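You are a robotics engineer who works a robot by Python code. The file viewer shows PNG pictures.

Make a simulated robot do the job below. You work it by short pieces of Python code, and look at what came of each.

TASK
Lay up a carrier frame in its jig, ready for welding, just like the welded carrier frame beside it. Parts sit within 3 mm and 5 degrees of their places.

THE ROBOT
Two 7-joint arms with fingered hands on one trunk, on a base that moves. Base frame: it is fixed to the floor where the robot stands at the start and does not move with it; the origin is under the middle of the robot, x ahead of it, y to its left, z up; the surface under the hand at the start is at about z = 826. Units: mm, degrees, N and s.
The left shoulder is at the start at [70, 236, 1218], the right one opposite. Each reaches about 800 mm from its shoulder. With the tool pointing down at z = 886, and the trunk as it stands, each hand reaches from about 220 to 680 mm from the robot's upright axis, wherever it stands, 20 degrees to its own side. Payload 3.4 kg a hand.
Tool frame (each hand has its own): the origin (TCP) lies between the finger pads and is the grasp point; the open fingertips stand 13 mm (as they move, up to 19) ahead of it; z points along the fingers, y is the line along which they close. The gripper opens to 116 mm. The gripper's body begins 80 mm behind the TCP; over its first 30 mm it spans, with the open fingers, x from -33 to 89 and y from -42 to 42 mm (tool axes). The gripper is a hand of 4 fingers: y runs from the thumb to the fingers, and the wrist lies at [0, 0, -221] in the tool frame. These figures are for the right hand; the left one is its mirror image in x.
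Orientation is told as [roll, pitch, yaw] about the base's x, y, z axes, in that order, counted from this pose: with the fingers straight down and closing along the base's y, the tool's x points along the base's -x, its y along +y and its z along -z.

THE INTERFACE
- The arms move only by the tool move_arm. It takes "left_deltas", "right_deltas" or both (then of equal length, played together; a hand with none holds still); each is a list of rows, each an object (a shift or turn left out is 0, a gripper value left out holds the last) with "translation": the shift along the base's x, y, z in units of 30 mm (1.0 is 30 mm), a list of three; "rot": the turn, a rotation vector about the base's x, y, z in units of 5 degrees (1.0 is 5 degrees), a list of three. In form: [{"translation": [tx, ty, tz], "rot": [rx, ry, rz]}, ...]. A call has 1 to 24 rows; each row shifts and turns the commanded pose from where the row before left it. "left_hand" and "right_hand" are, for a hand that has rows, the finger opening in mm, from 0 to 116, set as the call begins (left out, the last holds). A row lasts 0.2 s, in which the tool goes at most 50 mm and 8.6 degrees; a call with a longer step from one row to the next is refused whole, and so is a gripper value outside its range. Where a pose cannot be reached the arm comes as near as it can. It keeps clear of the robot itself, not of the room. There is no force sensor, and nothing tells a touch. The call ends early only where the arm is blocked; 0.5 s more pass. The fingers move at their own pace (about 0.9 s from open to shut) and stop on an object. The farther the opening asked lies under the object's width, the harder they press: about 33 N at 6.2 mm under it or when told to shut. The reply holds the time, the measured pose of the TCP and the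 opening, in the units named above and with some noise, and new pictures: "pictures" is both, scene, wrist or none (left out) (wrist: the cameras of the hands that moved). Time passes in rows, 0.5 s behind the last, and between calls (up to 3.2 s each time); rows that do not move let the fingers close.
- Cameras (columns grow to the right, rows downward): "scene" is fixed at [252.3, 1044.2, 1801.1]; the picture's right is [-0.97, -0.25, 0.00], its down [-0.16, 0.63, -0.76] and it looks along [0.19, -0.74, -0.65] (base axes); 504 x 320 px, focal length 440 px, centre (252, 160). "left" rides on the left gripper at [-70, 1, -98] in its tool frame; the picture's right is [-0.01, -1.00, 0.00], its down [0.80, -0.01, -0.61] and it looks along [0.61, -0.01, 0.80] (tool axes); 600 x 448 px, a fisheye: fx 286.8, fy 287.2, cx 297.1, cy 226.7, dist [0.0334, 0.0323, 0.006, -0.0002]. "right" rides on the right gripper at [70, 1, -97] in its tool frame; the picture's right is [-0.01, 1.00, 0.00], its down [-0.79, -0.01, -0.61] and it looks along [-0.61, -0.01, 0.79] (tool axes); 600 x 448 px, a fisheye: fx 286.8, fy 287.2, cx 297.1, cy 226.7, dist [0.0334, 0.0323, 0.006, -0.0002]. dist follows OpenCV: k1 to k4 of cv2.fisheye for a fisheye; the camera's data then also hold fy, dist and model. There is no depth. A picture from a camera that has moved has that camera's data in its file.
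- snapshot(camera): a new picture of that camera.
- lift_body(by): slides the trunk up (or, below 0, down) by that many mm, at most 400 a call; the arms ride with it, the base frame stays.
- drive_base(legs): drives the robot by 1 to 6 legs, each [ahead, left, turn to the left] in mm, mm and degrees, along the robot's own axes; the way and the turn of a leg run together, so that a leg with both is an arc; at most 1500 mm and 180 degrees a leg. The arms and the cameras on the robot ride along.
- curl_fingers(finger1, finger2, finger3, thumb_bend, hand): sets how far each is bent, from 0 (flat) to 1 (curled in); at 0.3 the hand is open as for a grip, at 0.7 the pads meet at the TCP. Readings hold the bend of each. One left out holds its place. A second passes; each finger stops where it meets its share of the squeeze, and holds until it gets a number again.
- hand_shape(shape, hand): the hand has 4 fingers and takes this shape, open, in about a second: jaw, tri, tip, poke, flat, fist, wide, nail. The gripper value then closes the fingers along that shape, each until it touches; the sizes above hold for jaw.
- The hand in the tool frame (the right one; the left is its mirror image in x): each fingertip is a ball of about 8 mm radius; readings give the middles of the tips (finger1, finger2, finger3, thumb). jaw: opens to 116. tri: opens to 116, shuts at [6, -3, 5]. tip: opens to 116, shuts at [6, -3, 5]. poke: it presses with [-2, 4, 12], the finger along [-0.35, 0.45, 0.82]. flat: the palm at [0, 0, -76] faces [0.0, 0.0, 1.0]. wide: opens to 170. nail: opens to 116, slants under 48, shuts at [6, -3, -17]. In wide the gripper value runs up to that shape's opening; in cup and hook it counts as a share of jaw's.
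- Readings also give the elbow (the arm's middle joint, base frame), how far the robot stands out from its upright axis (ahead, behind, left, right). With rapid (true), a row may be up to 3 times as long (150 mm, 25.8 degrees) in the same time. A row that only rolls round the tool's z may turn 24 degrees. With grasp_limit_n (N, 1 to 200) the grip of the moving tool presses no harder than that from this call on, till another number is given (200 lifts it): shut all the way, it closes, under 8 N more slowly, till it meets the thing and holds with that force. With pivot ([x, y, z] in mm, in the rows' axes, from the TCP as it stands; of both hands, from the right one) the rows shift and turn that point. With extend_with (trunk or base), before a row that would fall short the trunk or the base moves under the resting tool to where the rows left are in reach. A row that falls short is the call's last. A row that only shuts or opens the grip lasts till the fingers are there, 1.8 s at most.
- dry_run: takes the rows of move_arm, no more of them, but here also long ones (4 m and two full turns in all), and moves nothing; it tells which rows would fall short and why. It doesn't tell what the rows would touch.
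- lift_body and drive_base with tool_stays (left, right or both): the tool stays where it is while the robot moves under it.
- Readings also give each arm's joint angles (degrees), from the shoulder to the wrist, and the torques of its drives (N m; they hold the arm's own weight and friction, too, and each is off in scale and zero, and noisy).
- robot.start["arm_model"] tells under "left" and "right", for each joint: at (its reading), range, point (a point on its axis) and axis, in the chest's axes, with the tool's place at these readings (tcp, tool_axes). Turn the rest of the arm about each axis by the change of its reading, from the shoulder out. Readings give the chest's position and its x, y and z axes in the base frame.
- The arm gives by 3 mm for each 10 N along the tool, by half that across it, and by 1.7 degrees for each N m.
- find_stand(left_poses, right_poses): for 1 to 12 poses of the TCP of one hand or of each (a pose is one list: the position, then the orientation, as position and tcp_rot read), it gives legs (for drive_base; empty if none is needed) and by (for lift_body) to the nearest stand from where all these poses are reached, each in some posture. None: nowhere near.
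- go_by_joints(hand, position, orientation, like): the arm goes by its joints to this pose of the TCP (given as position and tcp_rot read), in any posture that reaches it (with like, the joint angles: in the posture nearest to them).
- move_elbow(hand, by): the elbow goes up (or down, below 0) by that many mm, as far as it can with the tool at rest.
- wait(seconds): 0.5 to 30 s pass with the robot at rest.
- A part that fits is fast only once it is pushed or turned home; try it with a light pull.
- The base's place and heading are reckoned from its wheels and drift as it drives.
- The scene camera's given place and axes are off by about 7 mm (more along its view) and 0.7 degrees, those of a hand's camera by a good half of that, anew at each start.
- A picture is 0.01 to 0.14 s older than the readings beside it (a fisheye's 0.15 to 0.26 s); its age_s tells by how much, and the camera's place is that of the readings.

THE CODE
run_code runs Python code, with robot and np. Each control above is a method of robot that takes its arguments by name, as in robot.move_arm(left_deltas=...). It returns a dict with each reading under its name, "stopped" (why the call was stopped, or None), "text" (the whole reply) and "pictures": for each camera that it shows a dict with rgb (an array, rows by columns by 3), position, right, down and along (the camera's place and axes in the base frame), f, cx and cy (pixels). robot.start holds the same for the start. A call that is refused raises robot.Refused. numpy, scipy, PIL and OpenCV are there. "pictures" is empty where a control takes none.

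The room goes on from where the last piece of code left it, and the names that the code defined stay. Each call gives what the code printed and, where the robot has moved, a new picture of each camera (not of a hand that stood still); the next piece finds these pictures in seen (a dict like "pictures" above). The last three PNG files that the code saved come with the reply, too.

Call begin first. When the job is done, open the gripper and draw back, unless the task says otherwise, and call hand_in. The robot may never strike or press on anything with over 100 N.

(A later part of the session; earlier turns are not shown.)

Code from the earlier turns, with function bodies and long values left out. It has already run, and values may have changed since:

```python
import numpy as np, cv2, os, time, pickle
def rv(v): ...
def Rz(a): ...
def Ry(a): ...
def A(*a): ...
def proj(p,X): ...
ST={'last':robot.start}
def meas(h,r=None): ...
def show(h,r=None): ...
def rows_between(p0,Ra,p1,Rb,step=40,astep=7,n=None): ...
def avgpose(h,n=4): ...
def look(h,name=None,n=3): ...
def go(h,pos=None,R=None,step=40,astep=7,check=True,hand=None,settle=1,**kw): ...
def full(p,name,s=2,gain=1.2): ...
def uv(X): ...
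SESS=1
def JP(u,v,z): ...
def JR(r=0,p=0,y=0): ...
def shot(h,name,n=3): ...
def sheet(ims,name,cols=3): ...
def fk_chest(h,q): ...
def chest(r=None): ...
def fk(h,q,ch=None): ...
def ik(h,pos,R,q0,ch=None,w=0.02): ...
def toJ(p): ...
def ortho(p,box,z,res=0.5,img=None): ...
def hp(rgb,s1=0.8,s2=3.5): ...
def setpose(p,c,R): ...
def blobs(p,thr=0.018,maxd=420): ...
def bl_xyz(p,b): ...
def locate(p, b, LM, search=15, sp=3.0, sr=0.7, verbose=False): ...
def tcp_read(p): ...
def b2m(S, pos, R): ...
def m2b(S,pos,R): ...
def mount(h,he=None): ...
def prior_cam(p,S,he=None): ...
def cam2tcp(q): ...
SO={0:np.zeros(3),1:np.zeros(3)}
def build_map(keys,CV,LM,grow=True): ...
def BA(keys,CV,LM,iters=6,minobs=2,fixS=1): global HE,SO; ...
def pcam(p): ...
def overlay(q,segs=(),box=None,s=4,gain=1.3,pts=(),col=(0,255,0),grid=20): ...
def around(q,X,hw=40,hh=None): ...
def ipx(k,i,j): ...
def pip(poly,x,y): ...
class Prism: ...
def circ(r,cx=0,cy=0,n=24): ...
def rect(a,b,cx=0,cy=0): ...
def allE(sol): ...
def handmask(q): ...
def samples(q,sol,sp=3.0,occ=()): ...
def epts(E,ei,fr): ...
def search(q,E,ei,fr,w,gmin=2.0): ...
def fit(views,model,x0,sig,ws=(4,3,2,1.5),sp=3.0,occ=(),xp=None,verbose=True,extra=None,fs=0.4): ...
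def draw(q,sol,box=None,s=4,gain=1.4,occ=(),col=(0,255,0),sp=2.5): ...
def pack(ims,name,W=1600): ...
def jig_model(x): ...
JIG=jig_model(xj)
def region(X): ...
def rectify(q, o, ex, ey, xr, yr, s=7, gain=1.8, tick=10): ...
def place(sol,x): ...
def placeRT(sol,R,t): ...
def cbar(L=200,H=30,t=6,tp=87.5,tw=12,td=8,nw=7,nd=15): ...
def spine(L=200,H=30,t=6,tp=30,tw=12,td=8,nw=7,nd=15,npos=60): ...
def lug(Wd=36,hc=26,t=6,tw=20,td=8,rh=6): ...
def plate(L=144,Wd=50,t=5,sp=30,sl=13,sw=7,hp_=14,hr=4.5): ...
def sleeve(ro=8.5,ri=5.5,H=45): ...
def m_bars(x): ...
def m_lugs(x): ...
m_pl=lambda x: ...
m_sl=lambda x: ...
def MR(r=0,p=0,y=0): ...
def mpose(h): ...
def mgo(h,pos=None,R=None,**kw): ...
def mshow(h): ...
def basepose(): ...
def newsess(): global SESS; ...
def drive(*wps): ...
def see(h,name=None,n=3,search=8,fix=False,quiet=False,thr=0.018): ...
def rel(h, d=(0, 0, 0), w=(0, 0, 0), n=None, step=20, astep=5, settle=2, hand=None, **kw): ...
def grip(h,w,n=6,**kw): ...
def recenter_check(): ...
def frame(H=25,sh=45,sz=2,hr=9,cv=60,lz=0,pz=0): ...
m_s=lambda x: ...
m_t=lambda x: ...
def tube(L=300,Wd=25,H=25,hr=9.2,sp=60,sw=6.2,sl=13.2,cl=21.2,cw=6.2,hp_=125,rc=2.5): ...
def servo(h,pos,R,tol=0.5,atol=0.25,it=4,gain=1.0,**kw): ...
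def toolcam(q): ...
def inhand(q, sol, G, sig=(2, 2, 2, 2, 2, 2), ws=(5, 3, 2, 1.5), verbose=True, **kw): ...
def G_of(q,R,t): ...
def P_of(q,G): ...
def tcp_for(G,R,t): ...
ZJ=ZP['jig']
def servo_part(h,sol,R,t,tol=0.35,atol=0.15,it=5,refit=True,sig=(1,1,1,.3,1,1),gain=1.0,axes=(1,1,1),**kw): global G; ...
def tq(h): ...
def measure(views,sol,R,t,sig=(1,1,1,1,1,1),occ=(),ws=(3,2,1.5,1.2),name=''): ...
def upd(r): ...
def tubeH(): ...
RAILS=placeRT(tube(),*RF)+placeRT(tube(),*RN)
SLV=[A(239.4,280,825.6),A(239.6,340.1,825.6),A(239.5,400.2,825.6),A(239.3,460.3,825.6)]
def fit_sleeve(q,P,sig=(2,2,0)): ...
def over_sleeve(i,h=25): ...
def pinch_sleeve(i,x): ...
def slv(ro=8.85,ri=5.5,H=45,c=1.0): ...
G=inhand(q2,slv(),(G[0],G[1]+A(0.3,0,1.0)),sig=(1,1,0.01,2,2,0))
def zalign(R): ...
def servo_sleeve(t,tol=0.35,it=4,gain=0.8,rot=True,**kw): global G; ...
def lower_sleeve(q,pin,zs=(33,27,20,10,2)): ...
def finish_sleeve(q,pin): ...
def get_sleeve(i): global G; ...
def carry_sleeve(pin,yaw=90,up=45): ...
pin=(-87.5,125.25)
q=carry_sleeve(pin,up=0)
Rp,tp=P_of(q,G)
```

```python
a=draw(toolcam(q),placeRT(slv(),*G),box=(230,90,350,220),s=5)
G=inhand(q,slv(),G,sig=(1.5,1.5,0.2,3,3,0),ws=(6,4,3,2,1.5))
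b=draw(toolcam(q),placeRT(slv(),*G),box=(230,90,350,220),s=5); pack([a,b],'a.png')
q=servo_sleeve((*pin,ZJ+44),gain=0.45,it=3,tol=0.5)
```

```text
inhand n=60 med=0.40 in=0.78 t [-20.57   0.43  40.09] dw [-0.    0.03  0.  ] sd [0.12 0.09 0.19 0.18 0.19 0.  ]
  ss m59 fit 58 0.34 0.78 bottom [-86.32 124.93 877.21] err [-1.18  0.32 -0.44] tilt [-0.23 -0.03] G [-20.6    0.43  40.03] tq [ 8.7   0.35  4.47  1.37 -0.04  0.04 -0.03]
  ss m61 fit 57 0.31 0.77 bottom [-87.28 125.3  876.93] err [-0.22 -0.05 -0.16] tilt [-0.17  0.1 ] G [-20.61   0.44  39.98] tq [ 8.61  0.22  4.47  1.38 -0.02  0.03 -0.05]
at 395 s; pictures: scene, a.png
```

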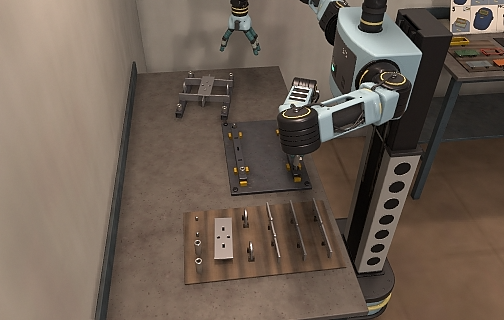

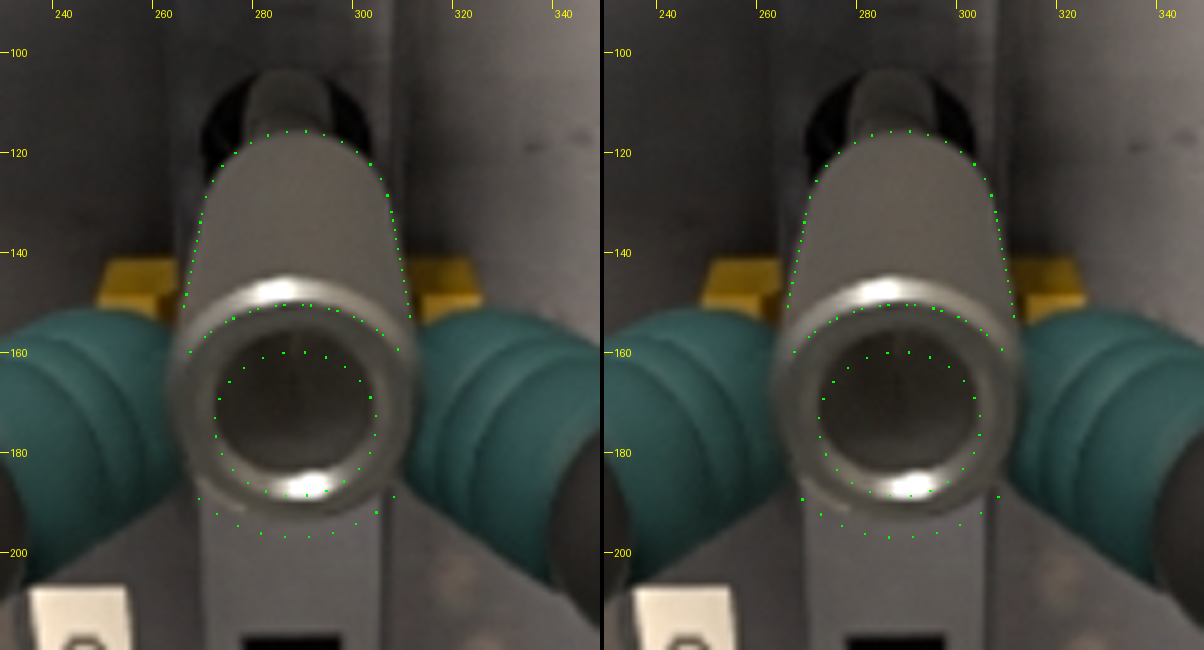

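```python
def sleeve_in_hand(q,G,sz=0.15):
    best=None
    for a in (0,-2.2,2.2):
        G2=inhand(q,slv(),(Ry(a)@G[0],G[1]),sig=(1,1,sz,1.5,1.5,0),ws=(3,2,1.5),verbose=False); sc=ST['fit'][0]*ST['fit'][2]
        if best is None or sc>best[0]+1: best=(sc,G2,ST['fit'])
    ST['fit']=best[2]; return best[1]
def servo_sleeve(t,tol=0.45,it=4,gain=0.6,rot=True,**kw):
    global G
    for i in range(it+1):
        q=see('left',n=2,quiet=True); G=sleeve_in_hand(q,G)
        Rp,tp=P_of(q,G); e=A(*t)-tp; w=zalign(Rp); print('  ss m%d'%q['nm'],'fit %d %.2f %.2f'%ST['fit'],'bottom',tp,'err',e,'tilt',w[:2],'G',G[1],'pinch x',(G[1]+G[0][:,2]*36)[0].round(2),'tq',tq('left'))
        if (abs(e[:2]).max()<tol and abs(e[2])<1.5 and (abs(w).max()<0.6 or not rot)) or i==it: break
        w=w*rot*(abs(w).max()>0.4); Tt=tp+e*A(gain,gain,1)-rv(w)@q['TR']@G[1]; rel('left',Tt-q['T'],w,settle=3)
    return q
G=(G[0],A(G[1][0],G[1][1],40.4))
q=servo_sleeve((*pin,ZJ+44))
pack([draw(toolcam(q),placeRT(slv(),*G),box=(230,90,350,220),s=4)],'b.png')
Rp,tp=P_of(q,G); assert abs(tp[:2]-A(*pin)).max()<1.3 and ST['fit'][2]>0.8
q,ok=lower_sleeve(q,pin)
```

```text
ss m59 fit 73 0.15 0.99 bottom [-87.24 125.14 876.33] err [-0.26  0.11  0.44] tilt [1.93 0.06] G [-20.42   0.44  40.38] pinch x -21.91 tq [ 8.61  0.22  4.47  1.38 -0.02  0.03 -0.05]
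  ss m63 fit 72 0.19 0.97 bottom [-87.28 123.28 876.52] err [-0.22  1.97  0.25] tilt [0.66 0.24] G [-20.21   0.43  40.34] pinch x -21.9 tq [ 8.89 -0.33  4.65  1.12  0.03  0.03 -0.06]
  ss m60 fit 73 0.21 0.99 bottom [-86.86 125.01 876.71] err [-0.64  0.24  0.07] tilt [0.32 0.38] G [-20.19   0.5   40.33] pinch x -22.03 tq [ 8.4  -0.27  4.76  1.37  0.    0.09  0.  ]
  ss m66 fit 74 0.19 0.99 bottom [-87.39 124.59 876.91] err [-0.11  0.66 -0.14] tilt [0.33 0.43] G [-20.19   0.51  40.32] pinch x -22.06 tq [ 8.93  0.23  4.49  1.26  0.    0.05 -0.04]
  ss m69 fit 75 0.21 1.00 bottom [-87.57 125.14 876.69] err [0.07 0.11 0.09] tilt [-0.05 -0.03] G [-20.08   0.5   40.3 ] pinch x -22.04 tq [ 8.53  0.36  4.65  1.15  0.    0.06 -0.02]
  ss m53 fit 73 0.21 0.89 bottom [-87.22 125.09 864.76] err [-0.28  0.16  1.01] tilt [-0.23 -0.05] G [-20.22   0.52  40.33] pinch x -22.1 tq [ 9.36  0.55  4.87  1.8   0.09  0.14 -0.06]
  ss m47 fit 71 0.20 0.94 bottom [-87.82 125.72 860.41] err [ 0.32 -0.47 -0.64] tilt [0.06 0.36] G [-20.05   0.23  40.35] pinch x -22.1 tq [ 8.57  0.05  4.65  1.63  0.04  0.03 -0.04]
  ss m43 fit 73 0.22 1.00 bottom [-87.59 125.7  853.32] err [ 0.09 -0.45 -0.55] tilt [-1.73  0.79] G [-21.19  -0.01  40.38] pinch x -22.12 tq [ 8.15 -0.54  4.5   1.69  0.01  0.02 -0.01]
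  ss m31 fit 59 0.27 0.90 bottom [-87.12 126.07 843.27] err [-0.38 -0.82 -0.5 ] tilt [-2.31  0.91] G [-21.86  -0.2   40.37] pinch x -22.46 tq [ 8.13 -0.78  4.56  2.03  0.07 -0.32 -0.03]
  ss m25 fit 58 0.21 0.93 bottom [-86.95 125.84 834.64] err [-0.55 -0.59  0.13] tilt [-0.76  1.57] G [-21.96  -0.63  40.36] pinch x -23.49 tq [ 8.09  0.14  4.27  2.63  0.39 -0.2  -0.01]
at 406 s; pictures: scene, left, b.png, a.png
```

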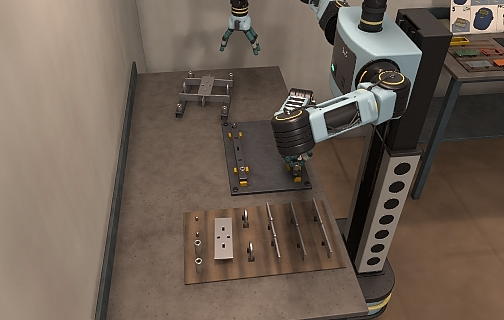

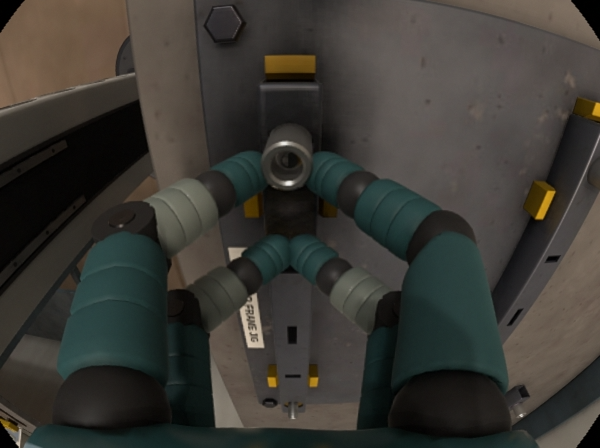

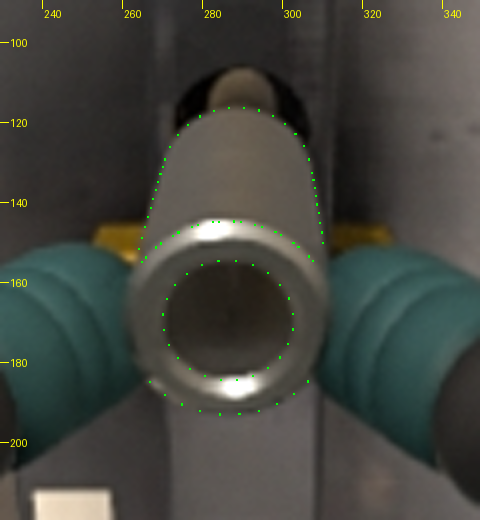

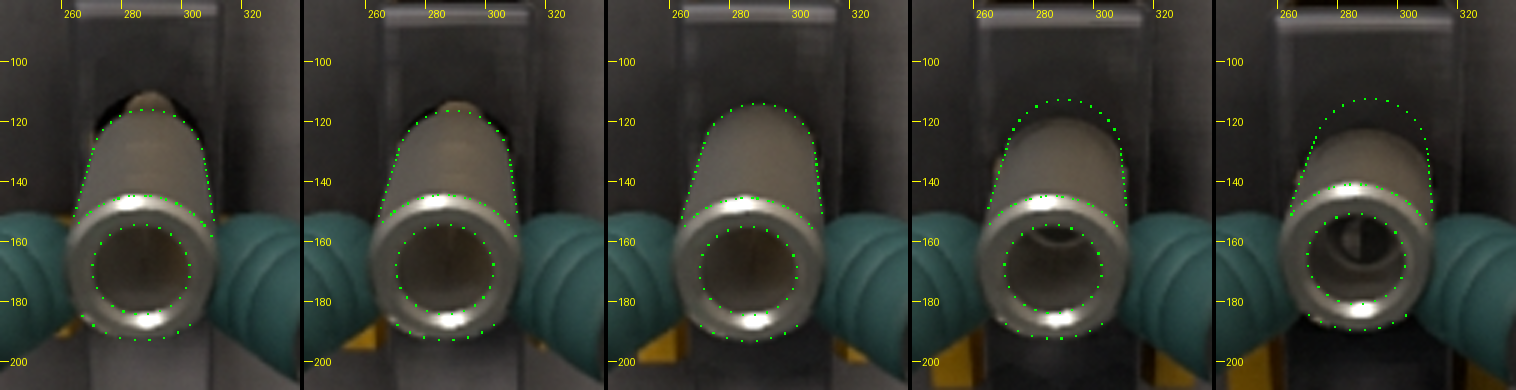

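```python
X2=finish_sleeve(q,pin)
for P in [(87.5,-145,873),(-87.5,-145,873),(87.5,-145,960),(-87.5,-145,960),(240,441,868),(240,441,950)]:
  for b in [(-334,40),(-334,-40),(-320,0)]:
    c,C=chest(); c2=m2b(SO[SESS],A(b[0]+4,b[1],c[2]),np.eye(3))[0]
    qq,e=ik('left',*m2b(SO[SESS],A(*P),MR(0,0,90)),[91,10,-100,80,-95,80,80],ch=(c2,C)); print(P,b,qq.round(0),round(e,2))
```

```text
ss m26 fit 57 0.24 0.86 bottom [-87.   125.27 833.9 ] err [-0.5  -0.02 -1.13] tilt [-0.66  1.68] G [-22.05  -0.86  40.31] pinch x -23.7 tq [ 7.09 -1.13  3.89  2.69  0.58 -0.39  0.04]
  grip left 40.3 [[-18.9, 28.0, 5.9], [19.6, 28.3, 4.1], [19.6, -28.3, 4.2], [-18.3, -27.4, 4.7]]
fit n=128 med=0.24 in=0.94 x [-87.72 125.65 834.3 ] sd [0.04 0.11 0.29]
  sleeve off [-0.22  0.4   1.53]
(87.5, -145, 873) (-334, 40) [  70.  -20.  -90.   52. -109.   81.   74.] 11.27
(87.5, -145, 873) (-334, -40) [  81.   -6. -103.   71.  -95.   76.   79.] 0.0
(87.5, -145, 873) (-320, 0) [  80.  -14. -102.   63.  -95.   77.   79.] 0.01
(-87.5, -145, 873) (-334, 40) [  68.  -20.  -99.   83. -110.   86.  105.] 0.04
(-87.5, -145, 873) (-334, -40) [  80.   -6. -106.  104. -103.   78.  113.] 0.01
(-87.5, -145, 873) (-320, 0) [  79.  -15. -106.   96. -102.   78.  113.] 0.01
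(87.5, -145, 960) (-334, 40) [ 84. -20. -90.  56. -96.  87.  76.] 6.83
(87.5, -145, 960) (-334, -40) [ 90.  -4. -96.  77. -89.  84.  80.] 0.0
(87.5, -145, 960) (-320, 0) [ 89. -12. -96.  69. -89.  84.  81.] 0.01
(-87.5, -145, 960) (-334, 40) [  79.  -20.  -90.   88. -101.   93.  108.] 0.7
(-87.5, -145, 960) (-334, -40) [ 91.  -5. -97. 109. -92.  83. 114.] 0.01
(-87.5, -145, 960) (-320, 0) [ 90. -14. -96. 100. -91.  84. 114.] 0.01
(240, 441, 868) (-334, 40) [ 79.  45. -98.  52. -86.  73.   7.] 0.02
(240, 441, 868) (-334, -40) [ 76.  41. -93.  28. -84.  75. -12.] 0.07
(240, 441, 868) (-320, 0) [ 79.  49. -98.  51. -85.  73.   2.] 0.02
(240, 441, 950) (-334, 40) [ 88.  49. -97.  59. -86.  82.  10.] 0.02
(240, 441, 950) (-334, -40) [ 87.  48. -95.  41. -86.  83.  -7.] 0.04
(240, 441, 950) (-320, 0) [ 88.  54. -97.  59. -86.  82.   5.] 0.02
at 410 s; pictures: scene, left, b.png
```

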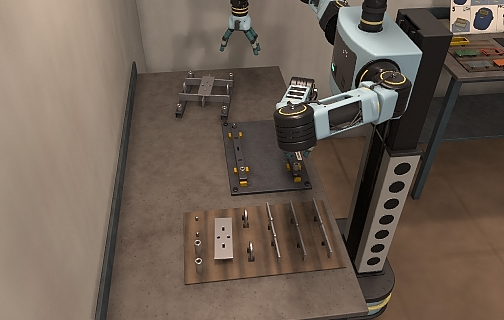

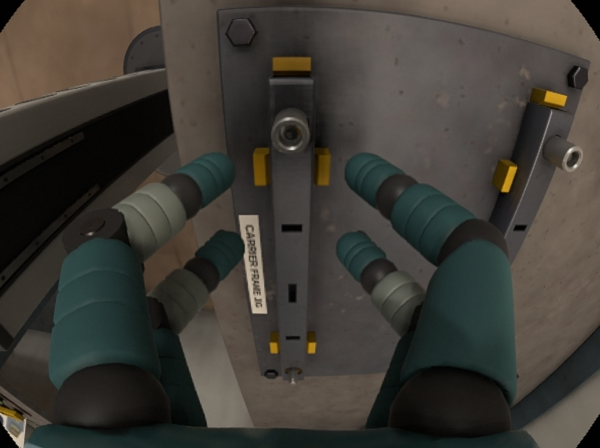

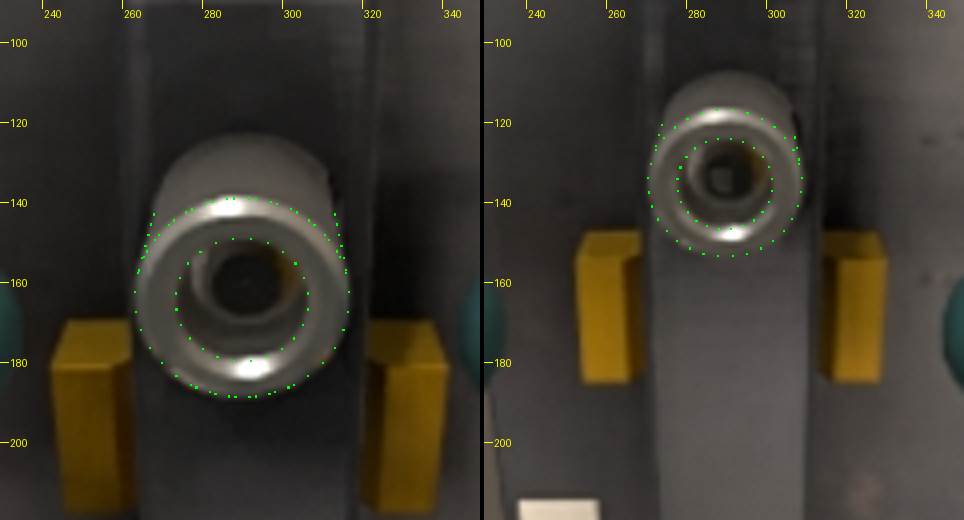

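```python
mgo('left',(20,200,990),MR(0,0,90))
drive((-322,-15,0))
mgo('left',(100,150,980),MR(0,0,90),settle=3); q=see('left',search=15,fix=True)
def get_sleeve(i,dx=0.7):
    global G
    P=SLV[i]+A(0,-19+dx,40.3)
    mgo('left',P+A(0,0,80),MR(0,0,90),hand=40,step=35); mgo('left',P+A(0,0,27),MR(0,0,90),step=15,settle=3)
    q=servo('left',P+A(0,0,25),MR(0,0,90),it=1,tol=0.7,atol=0.4,gain=0.8); x=fit_sleeve(q,SLV[i])
    assert ST['fit'][0]>40 and ST['fit'][2]>0.6 and abs(x-SLV[i]).max()<3
    rel('left',(0,0,-25),step=8,settle=3)
    for k in range(5):
        q=see('left',n=2,quiet=True); x=fit_sleeve(q,x); e=x+A(0,-19+dx,40.3)-q['T']; print('  err',e,q['nm'])
        if abs(e[:2]).max()<0.45 and abs(e[2])<1: break
        if k<4: rel('left',e*0.65,settle=3)
    assert abs(e).max()<1.5
    G=G_of(q,np.eye(3),x); grip('left',0,n=8,grasp_limit_n=12); q1=see('left',quiet=True,n=2); G=sleeve_in_hand(q1,G); print(G[1],ST['fit'])
    rel('left',(0,0,50),step=5,settle=2); q2=see('left',quiet=True,n=2); G=sleeve_in_hand(q2,G); print(G[1],ST['fit'],(G[1]+G[0][:,2]*36)[0])
    pack([draw(toolcam(k),placeRT(slv(),*G),box=(230,90,350,220),s=3) for k in (q1,q2)],'c.png')
    assert ST['fit'][0]>45 and ST['fit'][2]>0.6
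get_sleeve(2)
pin=(87.5,-124.8); q=carry_sleeve(pin); mshow('left')
Rp,tp=P_of(q,G); assert abs(tp[:2]-A(*pin)).max()<1.3 and ST['fit'][2]>0.8
q,ok=lower_sleeve(q,pin)
```

```text
base [-322.    -12.27   -0.19]
  session [-0.88 -2.35 -0.47]
  see left None m 159/225 rms 0.18 tcp [ 98.82 149.63 978.34] [-0.16  0.03 90.01] d [-0.5 -0.1 -0.9] sd [0.12 0.15 0.08]
  servo 66 err [-0.23  0.53 -0.95] [-0.05 -0.45  0.05]
  servo 67 err [-0.67 -0.09  0.25] [-0.02  0.03  0.04]
  sleeve n=78 med=0.28 in=0.79 [239.99 400.56 827.5 ] [0.07 0.06 0.  ]
  sleeve n=93 med=0.27 in=0.84 [240.01 400.59 827.5 ] [0.04 0.05 0.  ]
  err [ 0.75 -0.48 -0.04] 38
  sleeve n=94 med=0.28 in=0.78 [239.93 400.5  827.5 ] [0.04 0.05 0.  ]
  err [-0.69 -0.34  1.04] 39
  sleeve n=95 med=0.25 in=0.87 [239.98 400.52 827.5 ] [0.04 0.05 0.  ]
  err [0.42 0.48 0.59] 39
  sleeve n=91 med=0.22 in=0.86 [240.08 400.61 827.5 ] [0.04 0.05 0.  ]
  err [ 0.1  -0.49  0.3 ] 36
  sleeve n=92 med=0.28 in=0.84 [240.   400.55 827.5 ] [0.04 0.05 0.  ]
  err [ 0.83 -0.44 -0.4 ] 39
  grip left 12.4 [[-18.9, 15.4, 3.7], [19.3, 9.0, 2.8], [18.8, -3.3, 2.2], [-17.7, -13.3, 3.7]]
[-17.43  -0.53  40.68] (48, 0.35143081891760847, 0.6458333333333334)
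[-16.67  -0.7   40.62] (70, 0.22059526689478795, 0.9285714285714286) -16.08671893944848
  ss m106 fit 66 0.26 0.92 bottom [  86.73 -123.71  880.18] err [ 0.77 -1.09 -3.41] tilt [-0.84 -3.01] G [-16.53   0.54  40.55] pinch x -15.37 tq [12.14  0.1   5.65 -0.4   0.03 -0.01 -0.08]
  ss m107 fit 66 0.23 0.92 bottom [  87.72 -124.22  877.45] err [-0.22 -0.58 -0.68] tilt [-0.11 -0.31] G [-16.63   0.63  40.49] pinch x -15.38 tq [11.9   0.32  5.66 -0.04 -0.01  0.   -0.07]
  ss m101 fit 66 0.21 0.92 bottom [  86.93 -125.    876.48] err [0.57 0.2  0.29] tilt [-0.12 -0.34] G [-16.64   0.64  40.42] pinch x -15.4 tq [11.98 -0.12  5.8   0.04 -0.02 -0.03 -0.08]
  ss m102 fit 66 0.21 0.92 bottom [  87.13 -124.94  877.76] err [ 0.37  0.14 -0.98] tilt [-0.12 -0.37] G [-16.65   0.65  40.37] pinch x -15.41 tq [12.   -0.07  5.99 -0.48 -0.02  0.02 -0.1 ]
left t 442.6 map [  88.1 -139.3  918.7] [-0.8  1.9 90. ] w 11.5 q [88.6, -6.5, -102.6, 76.1, -89.0, 75.5, 82.9]
  ss m100 fit 66 0.28 0.86 bottom [  87.37 -124.45  865.13] err [ 0.13 -0.35  0.64] tilt [-0.13 -0.32] G [-16.66   0.65  40.3 ] pinch x -15.44 tq [11.91 -0.17  5.75 -0.04 -0.03 -0.02 -0.04]
  ss m99 fit 64 0.27 0.91 bottom [  87.86 -124.48  860.43] err [-0.36 -0.32 -0.66] tilt [-0.04 -0.3 ] G [-16.67   0.65  40.23] pinch x -15.47 tq [11.96 -0.21  5.74 -0.01 -0.05 -0.05 -0.02]
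  ss m91 fit 64 0.25 0.80 bottom [  87.41 -125.24  852.41] err [0.09 0.44 0.36] tilt [0.08 0.95] G [-16.33   0.3   40.15] pinch x -15.23 tq [11.56 -0.88  5.57 -0.26 -0.07 -0.07 -0.06]
  ss m89 fit 54 0.20 0.89 bottom [  87.76 -125.51  843.88] err [-0.26  0.71 -1.11] tilt [0.42 0.66] G [-16.01   0.51  40.11] pinch x -15.12 tq [11.69 -0.29  5.53 -0.08 -0.07 -0.07 -0.04]
  ss m78 fit 44 0.23 0.98 bottom [  87.46 -125.9   833.76] err [0.04 1.1  1.01] tilt [ 0.59 -0.81] G [-15.51   1.09  40.09] pinch x -14.73 tq [12.37 -0.03  5.54  0.29 -0.1  -0.1  -0.03]
at 450 s; pictures: scene, right, left, c.png, a.png
```

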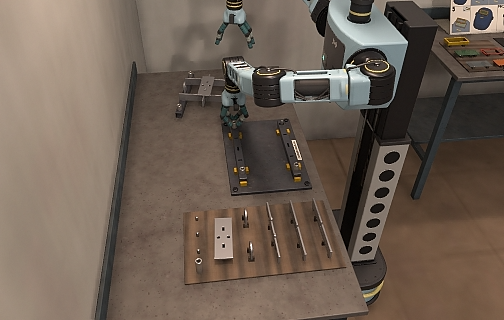

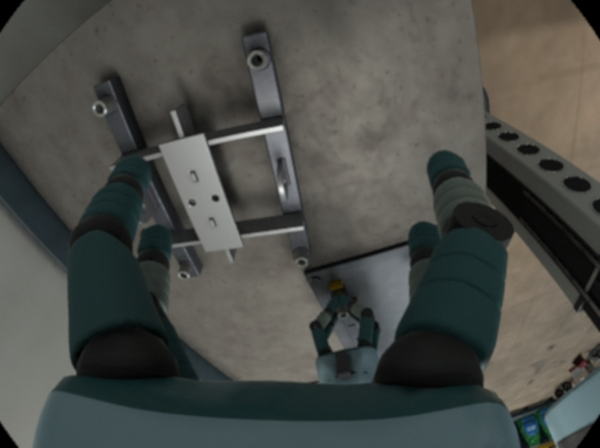

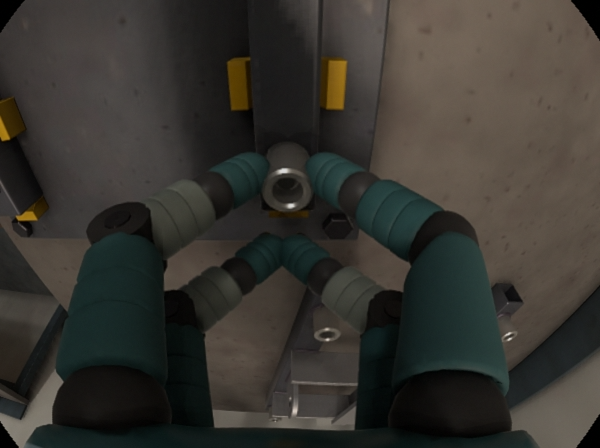

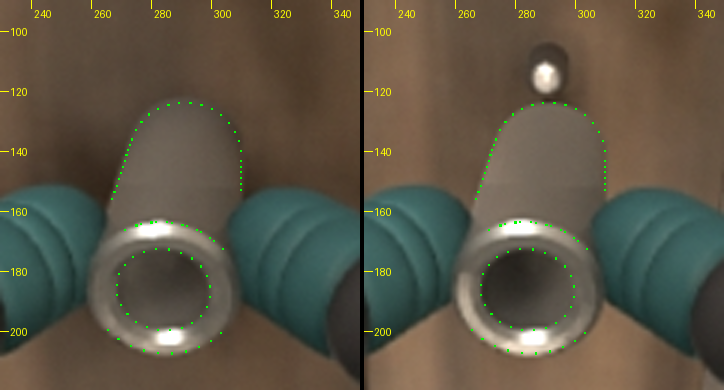

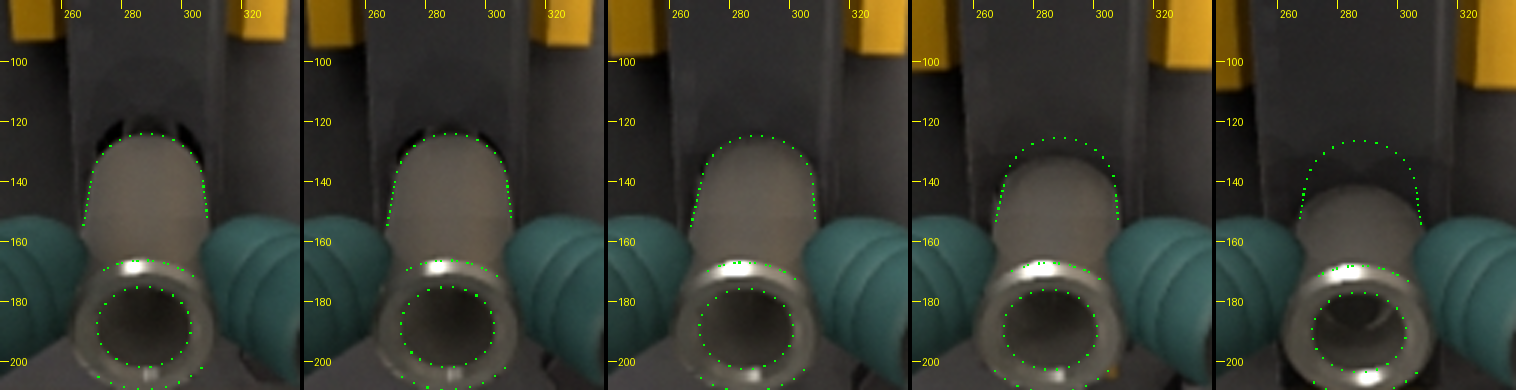

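```python
X3=finish_sleeve(q,pin)
rel('left',(0,0,40),step=15,settle=0)
get_sleeve(3,dx=-0.2)
pin=(-87.5,-124.8); q=carry_sleeve(pin); mshow('left')
Rp,tp=P_of(q,G); assert abs(tp[:2]-A(*pin)).max()<1.3 and ST['fit'][2]>0.8
q,ok=lower_sleeve(q,pin)
```

```text
ss m81 fit 45 0.21 0.96 bottom [  87.19 -126.03  833.84] err [ 0.31  1.23 -1.06] tilt [ 0.85 -1.19] G [-15.32   1.4   40.1 ] pinch x -14.68 tq [12.16 -0.34  5.59  0.01 -0.16 -0.06 -0.06]
  grip left 38.5 [[-18.4, 28.7, 5.2], [18.8, 26.7, 4.1], [18.8, -27.9, 5.1], [-18.4, -28.3, 4.7]]
fit n=133 med=0.23 in=0.94 x [  87.89 -124.15  833.48] sd [0.04 0.14 0.26]
  sleeve off [0.39 0.65 0.71]
  servo 33 err [ 1.58  1.92 -4.09] [-0.15 -0.2  -0.22]
  servo 30 err [ 0.7   0.58 -0.1 ] [-0.06  0.06 -0.17]
  sleeve n=79 med=0.24 in=0.85 [239.9  460.61 827.5 ] [0.06 0.06 0.  ]
  sleeve n=93 med=0.25 in=0.91 [240.03 460.55 827.5 ] [0.04 0.05 0.  ]
  err [-0.39  0.31  0.79] 15
  grip left 11.4 [[-18.5, 14.6, 4.1], [19.8, 8.3, 2.7], [18.6, -3.5, 3.1], [-17.4, -13.5, 3.2]]
[-19.23   0.08  39.48] (73, 0.23256508682309196, 0.9041095890410958)
[-19.8    0.03  39.45] (77, 0.26796786744906803, 0.922077922077922) -20.29630501499511
  ss m74 fit 73 0.21 1.00 bottom [ -89.04 -122.23  883.19] err [ 1.54 -2.57 -6.42] tilt [ 2.06 -0.85] G [-19.93   0.13  39.4 ] pinch x -21.67 tq [ 8.28 -0.53  5.8   0.18 -0.02 -0.05 -0.08]
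  ss m72 fit 73 0.24 0.97 bottom [ -88.58 -123.57  876.56] err [ 1.08 -1.23  0.22] tilt [0.34 0.25] G [-19.6    0.59  39.33] pinch x -21.67 tq [ 8.54 -0.19  5.97  0.39 -0.03  0.03 -0.04]
  ss m70 fit 73 0.18 0.97 bottom [ -87.69 -125.16  875.94] err [0.19 0.36 0.83] tilt [0.44 0.24] G [-19.61   0.62  39.28] pinch x -21.71 tq [ 8.99  0.31  6.22  0.69  0.02  0.09 -0.03]
left t 479.9 map [ -87.8 -145.5  914.2] [-0.9 -2.9 89.8] w 10.4 q [88.6, -14.3, -104.0, 99.9, -93.5, 79.7, 114.8]
  ss m70 fit 74 0.20 0.97 bottom [ -87.67 -124.92  865.78] err [ 0.17  0.12 -0.01] tilt [-0.02  1.46] G [-20.1   -0.15  39.22] pinch x -21.93 tq [ 8.73 -0.03  5.91  0.38  0.01  0.03 -0.02]
  ss m65 fit 69 0.18 0.97 bottom [ -87.2  -124.86  859.87] err [-0.3   0.06 -0.09] tilt [0.6  2.97] G [-19.76  -1.13  39.17] pinch x -21.96 tq [ 8.59 -0.39  5.81  0.58  0.09  0.01 -0.02]
  ss m61 fit 70 0.18 0.96 bottom [ -86.68 -124.94  853.45] err [-0.82  0.14 -0.67] tilt [1.49 3.53] G [-19.48  -1.4   39.13] pinch x -22.27 tq [ 8.2  -0.53  5.67  0.71  0.14  0.04 -0.05]
  halted
at 485 s; pictures: scene, left, b.png, c.png, a.png
```

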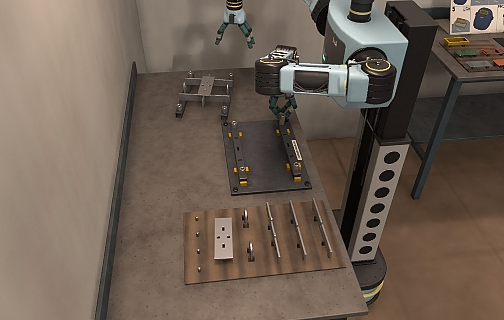

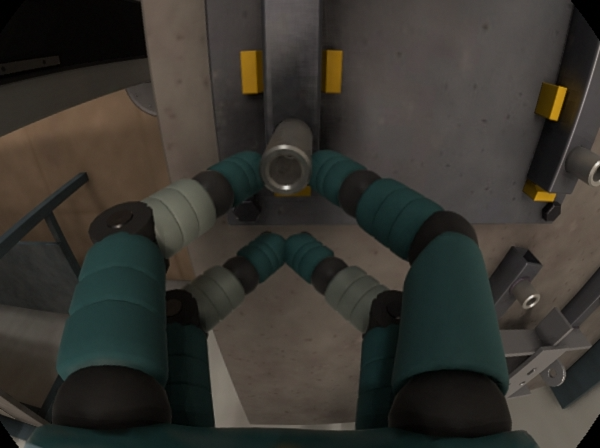

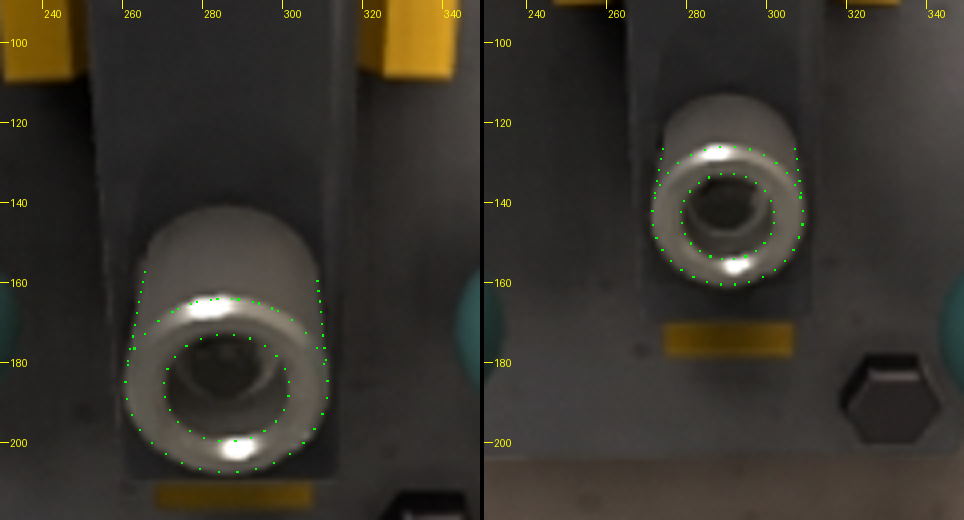

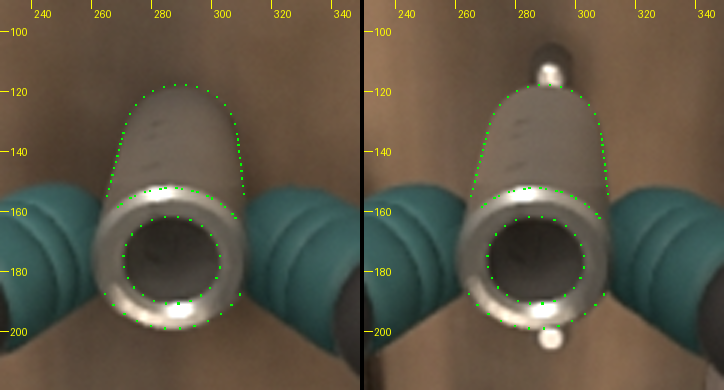

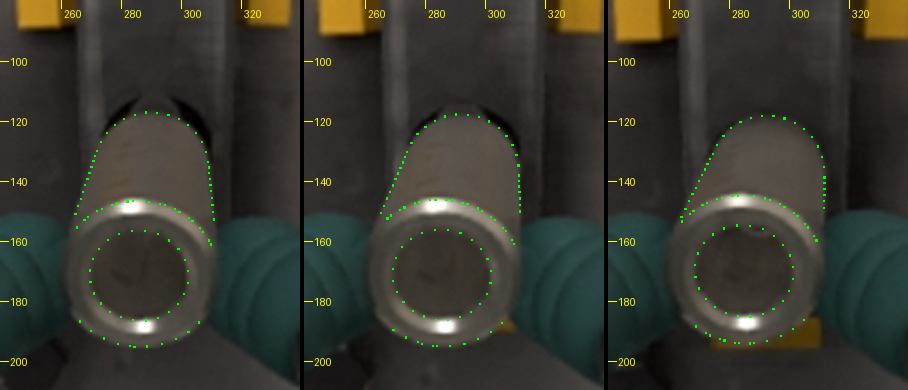

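```python
for z in (20,20,14,8,2.5):
    Rp,tp=P_of(q,G); top=tp+Rp[:,2]*36; e=A(*pin,0)-top; print('   pinch err',e[:2])
    rel('left',(0.7*e[0],0.7*e[1],ZJ+z-tp[2]),step=2.5,settle=3); q=servo_sleeve((*pin,ZJ+z),it=0)
    Rp,tp=P_of(q,G)
    if tp[2]>ZJ+z+2 or ST['fit'][2]<0.6 or abs(zalign(Rp)).max()>4: print('halt'); break
pack([draw(toolcam(q),placeRT(slv(),*G),box=(230,90,350,220),s=4)],'a.png')
```

```text
pinch err [ 1.39 -0.8 ]
  ss m60 fit 72 0.21 0.90 bottom [ -86.79 -124.89  852.78] err [-0.71  0.09 -0.  ] tilt [0.3 3.2] G [-20.42  -1.17  39.09] pinch x -22.44 tq [ 8.49 -0.53  5.82  0.84  0.08 -0.03 -0.04]
   pinch err [ 1.3 -0.1]
  ss m61 fit 70 0.22 0.96 bottom [ -86.61 -124.9   852.36] err [-0.89  0.1   0.41] tilt [0.34 1.  ] G [-20.48   0.34  39.05] pinch x -22.52 tq [ 9.01  0.12  6.15  0.81  0.01  0.18 -0.1 ]
   pinch err [-0.27 -0.11]
  ss m57 fit 64 0.23 0.91 bottom [ -86.55 -124.94  847.41] err [-0.95  0.14 -0.64] tilt [0.49 0.01] G [-20.07   0.53  39.06] pinch x -22.19 tq [ 8.77 -0.44  5.73  0.73 -0.02  0.06 -0.03]
   pinch err [-0.94 -0.17]
  ss m56 fit 61 0.23 0.97 bottom [ -87.05 -124.8   841.  ] err [-0.45 -0.   -0.23] tilt [0.24 0.39] G [-20.33   0.28  39.05] pinch x -22.31 tq [ 8.68 -0.68  5.75  0.73 -0.01  0.07 -0.06]
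   pinch err [-0.2  -0.15]
  ss m53 fit 58 0.28 0.90 bottom [ -86.97 -125.34  835.48] err [-0.53  0.54 -0.2 ] tilt [-0.46  0.61] G [-20.97   0.25  39.02] pinch x -22.56 tq [ 7.63 -1.75  5.96  0.46 -0.02 -0.38  0.01]
at 493 s; pictures: scene, left, a.png
```

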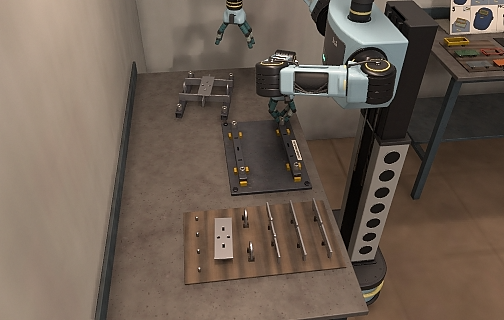

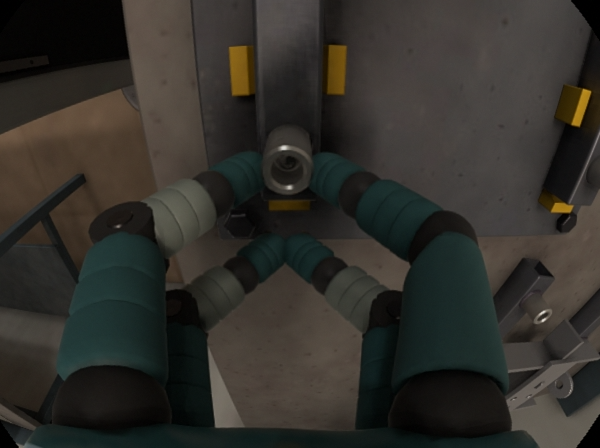

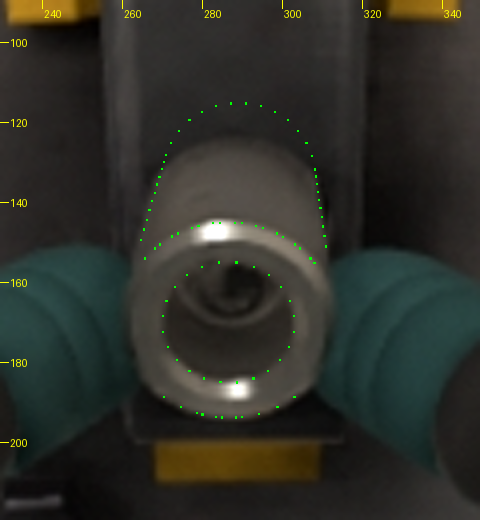

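```python
X4=finish_sleeve(q,pin)
rel('left',(0,0,40),step=15,settle=0,hand=116,grasp_limit_n=200)
V=[]
for i,(P,O) in enumerate([((20,-90,930),(0,15,0)),((20,110,930),(0,15,0)),((-10,110,930),(0,15,170)),((-10,-90,930),(0,15,170)),((0,-10,950),(0,10,90)),((0,130,960),(0,0,90))]):
    try: mgo('left',P,MR(*O),settle=3); V.append(see('left','w%d'%i))
    except RuntimeError as e: print(e)
RF=measure(V,tubeH(),Rz(90),(87.5,0,ZJ),sig=(1,1,1,1,0,1),occ=JIG,name='far'); RN=measure(V,tubeH(),Rz(90),(-87.5,0,ZJ),sig=(1,1,1,1,0,1),occ=JIG,name='near')
RAILS=placeRT(tube(),*RF)+placeRT(tube(),*RN); SLS=[]; ims=[]
for u in (87.5,-87.5):
    for v in (125,-125):
        P=measure(V,slv(),np.eye(3),(u,v,ZJ+0.7),sig=(1,1,2,0,0,0),occ=RAILS+JIG,name='sleeve %d %d'%(u,v)); SLS+=placeRT(slv(),*P)
        for k in V:
            c=proj(k,A(u,v,ZJ+35))[0]
            if 200<c[0]<400 and 30<c[1]<330: ims.append(draw(k,placeRT(slv(),*P),box=around(k,A(u,v,ZJ+35),28),s=6,occ=RAILS))
pack(ims,'a.png')
```

```text
ss m48 fit 57 0.23 0.82 bottom [ -86.91 -125.81  833.42] err [-0.59  1.01 -0.65] tilt [0.32 0.85] G [-21.45  -0.27  39.01] pinch x -23.5 tq [ 8.09 -1.57  6.16  0.8   0.02 -0.3  -0.04]
  grip left 41.0 [[-19.3, 27.2, 4.1], [19.3, 28.7, 4.0], [19.8, -27.4, 3.7], [-18.6, -27.9, 4.0]]
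fit n=121 med=0.28 in=0.93 x [ -87.   -124.27  833.96] sd [0.04 0.11 0.29]
  sleeve off [0.5  0.53 1.19]
  see left w0 m 112/215 rms 0.17 tcp [ 20.   -89.57 928.79] [ 0.06 15.1   0.2 ] d [-0.7  0.3 -0.7] sd [0.14 0.08 0.09]
  see left w1 m 77/137 rms 0.15 tcp [ 20.27 110.67 928.44] [-0.07 14.59 -0.24] d [-0.2 -1.3  0. ] sd [0.19 0.12 0.13]
DRY: left hand would fall short: row 19, 20, 22, 24 (row 19: joint 4 at its end (1 is at the shoulder); short by 2.0 mm and 4.0 degrees; the last pose is in reach with the trunk moved by 50.0 mm; with extend_with the robot looks for a place from which the rows are in reach)
left fingertips at the last pose, as now bent (base frame): [[441.0, -85.0, 920.0], [476.0, -77.0, 929.0], [448.0, 52.0, 931.0], [413.0, 44.0, 921.0]]
  see left w3 m 140/212 rms 0.19 tcp [ -9.57 -93.13 929.05] [ -0.11  14.75 169.97] d [ 0.8 -0.5  0.6] sd [0.08 0.09 0.07]
  see left w4 m 135/207 rms 0.21 tcp [  0.54 -10.84 949.81] [ 0.09 10.35 89.89] d [ 0.3  0.7 -0.6] sd [0.11 0.12 0.12]
  see left w5 m 143/200 rms 0.17 tcp [  0.62 127.67 960.07] [-0.06  0.27 89.74] d [ 0.7 -0.4 -0.5] sd [0.12 0.13 0.11]
far n=279 med=0.13 in=0.93 off [-0.22  0.49 -0.1 ] rot [0.1  0.   0.11] sd [0.03 0.05 0.07 0.06 0.   0.04]
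near n=204 med=0.21 in=0.91 off [ 0.35  0.37 -0.1 ] rot [ 0.13  0.   -0.1 ] sd [0.1  0.09 0.13 0.09 0.   0.07]
sleeve 87 125 n=139 med=0.35 in=0.78 off [-0.06  0.04 -1.35] rot [0. 0. 0.] sd [0.08 0.08 0.17 0.   0.   0.  ]
sleeve 87 -125 n=200 med=0.23 in=0.90 off [ 0.45  0.52 -0.92] rot [0. 0. 0.] sd [0.09 0.09 0.17 0.   0.   0.  ]
sleeve -87 125 n=128 med=0.24 in=0.91 off [ 0.03  0.1  -0.62] rot [0. 0. 0.] sd [0.21 0.13 0.29 0.   0.   0.  ]
sleeve -87 -125 n=236 med=0.27 in=0.84 off [-0.17  0.23 -1.13] rot [0. 0. 0.] sd [0.09 0.12 0.18 0.   0.   0.  ]
at 515 s; pictures: scene, left, b.png, a.png
```

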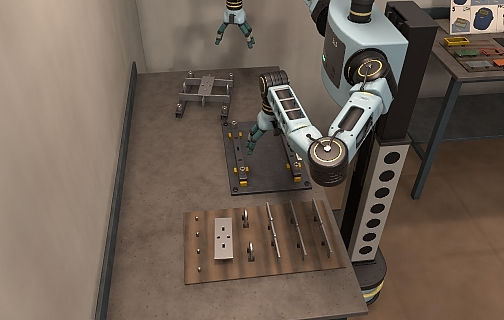

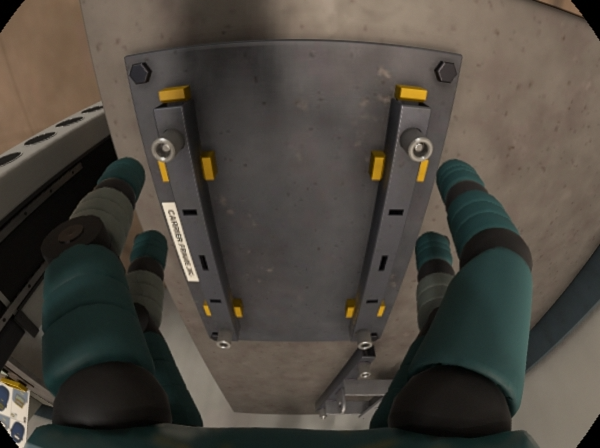

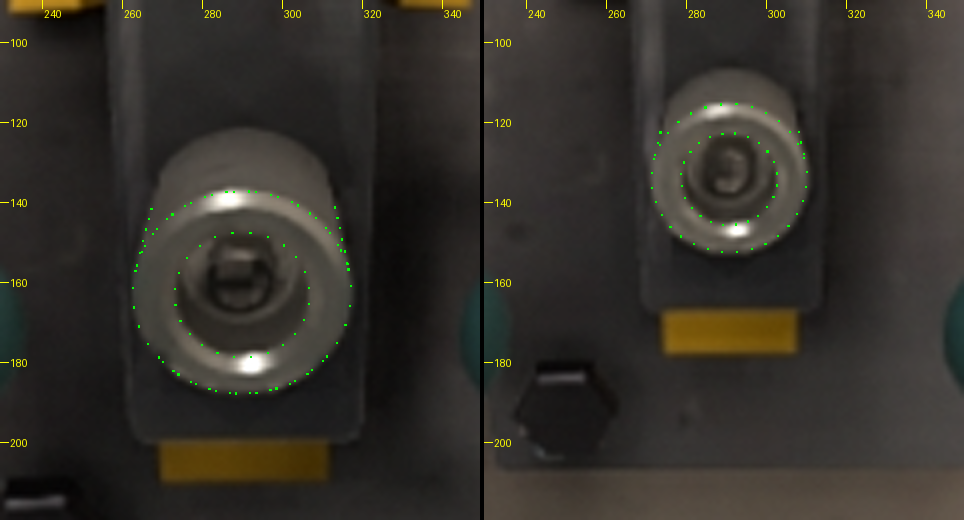

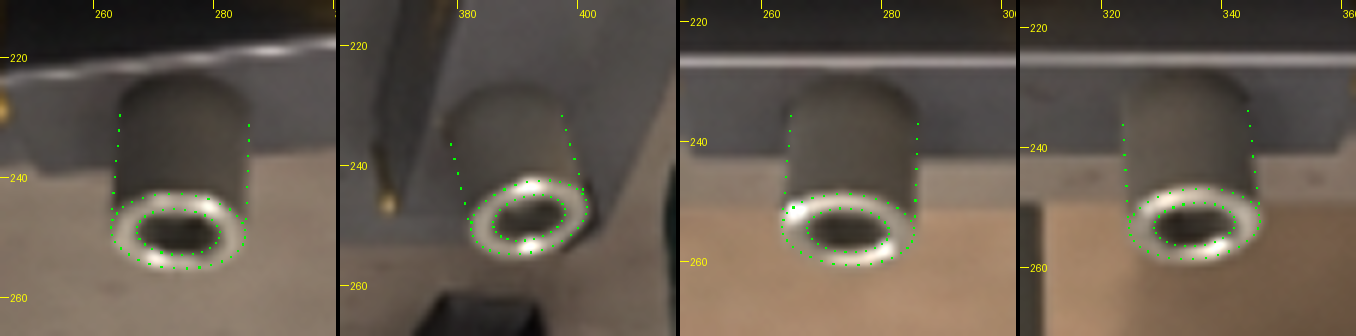

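```python
mgo('left',(50,200,1000),MR(0,0,90))
drive((-400,-40,0))
mgo('left',(0,200,980),MR(0,0,90),settle=3); q=see('left',search=15,fix=True)
def cb(): return cbar(t=5.1,nw=6.2)
def spn(): return spine(t=5.1,nw=6.2)
CB1=A(-40.5,370.2,836.3); CB2=A(-110.1,370.15,836.3); SPN=A(29.4,370.2,836.3)
def over_bar(P,sol):
    mgo('left',P+A(0,0,120),MR(0,0,90),hand=36,step=35); mgo('left',P+A(0,0,55),MR(0,0,90),step=15,settle=3)
    q=see('left'); x=fit([q],lambda x: place(sol,x),np.r_[P,90],[2,2,0.5,0.7],ws=(6,4,2.5,1.5))
    return q,x
q,x=over_bar(CB1,cb()); mshow('left')
pack([draw(q,place(cb(),x),box=(180,0,400,400),s=3)],'a.png')
```

```text
base [-399.67  -42.97   -0.28]
  session [-0.89 -2.96 -0.52]
  see left None m 107/140 rms 0.15 tcp [  0.84 200.   980.42] [ 0.15  0.07 89.77] d [ 0.4 -0.5  0.1] sd [0.19 0.21 0.18]
  see left None m 12/14 rms 0.23 tcp [-42.27 369.91 891.36] [-0.03 -0.12 90.14] d [-0.5 -0.5  0.6] sd [0.78 0.56 0.73]
fit n=215 med=0.41 in=0.69 x [-39.78 369.39 835.58  89.85] sd [0.03 0.31 0.43 0.03]
left t 525.5 map [-41.  370.5 890.5] [ 0.  -0.1 90.1] w 36.4 q [48.1, 93.0, -69.1, 116.8, -98.0, 70.4, 25.9]
at 526 s; pictures: scene, right, left, a.png
```

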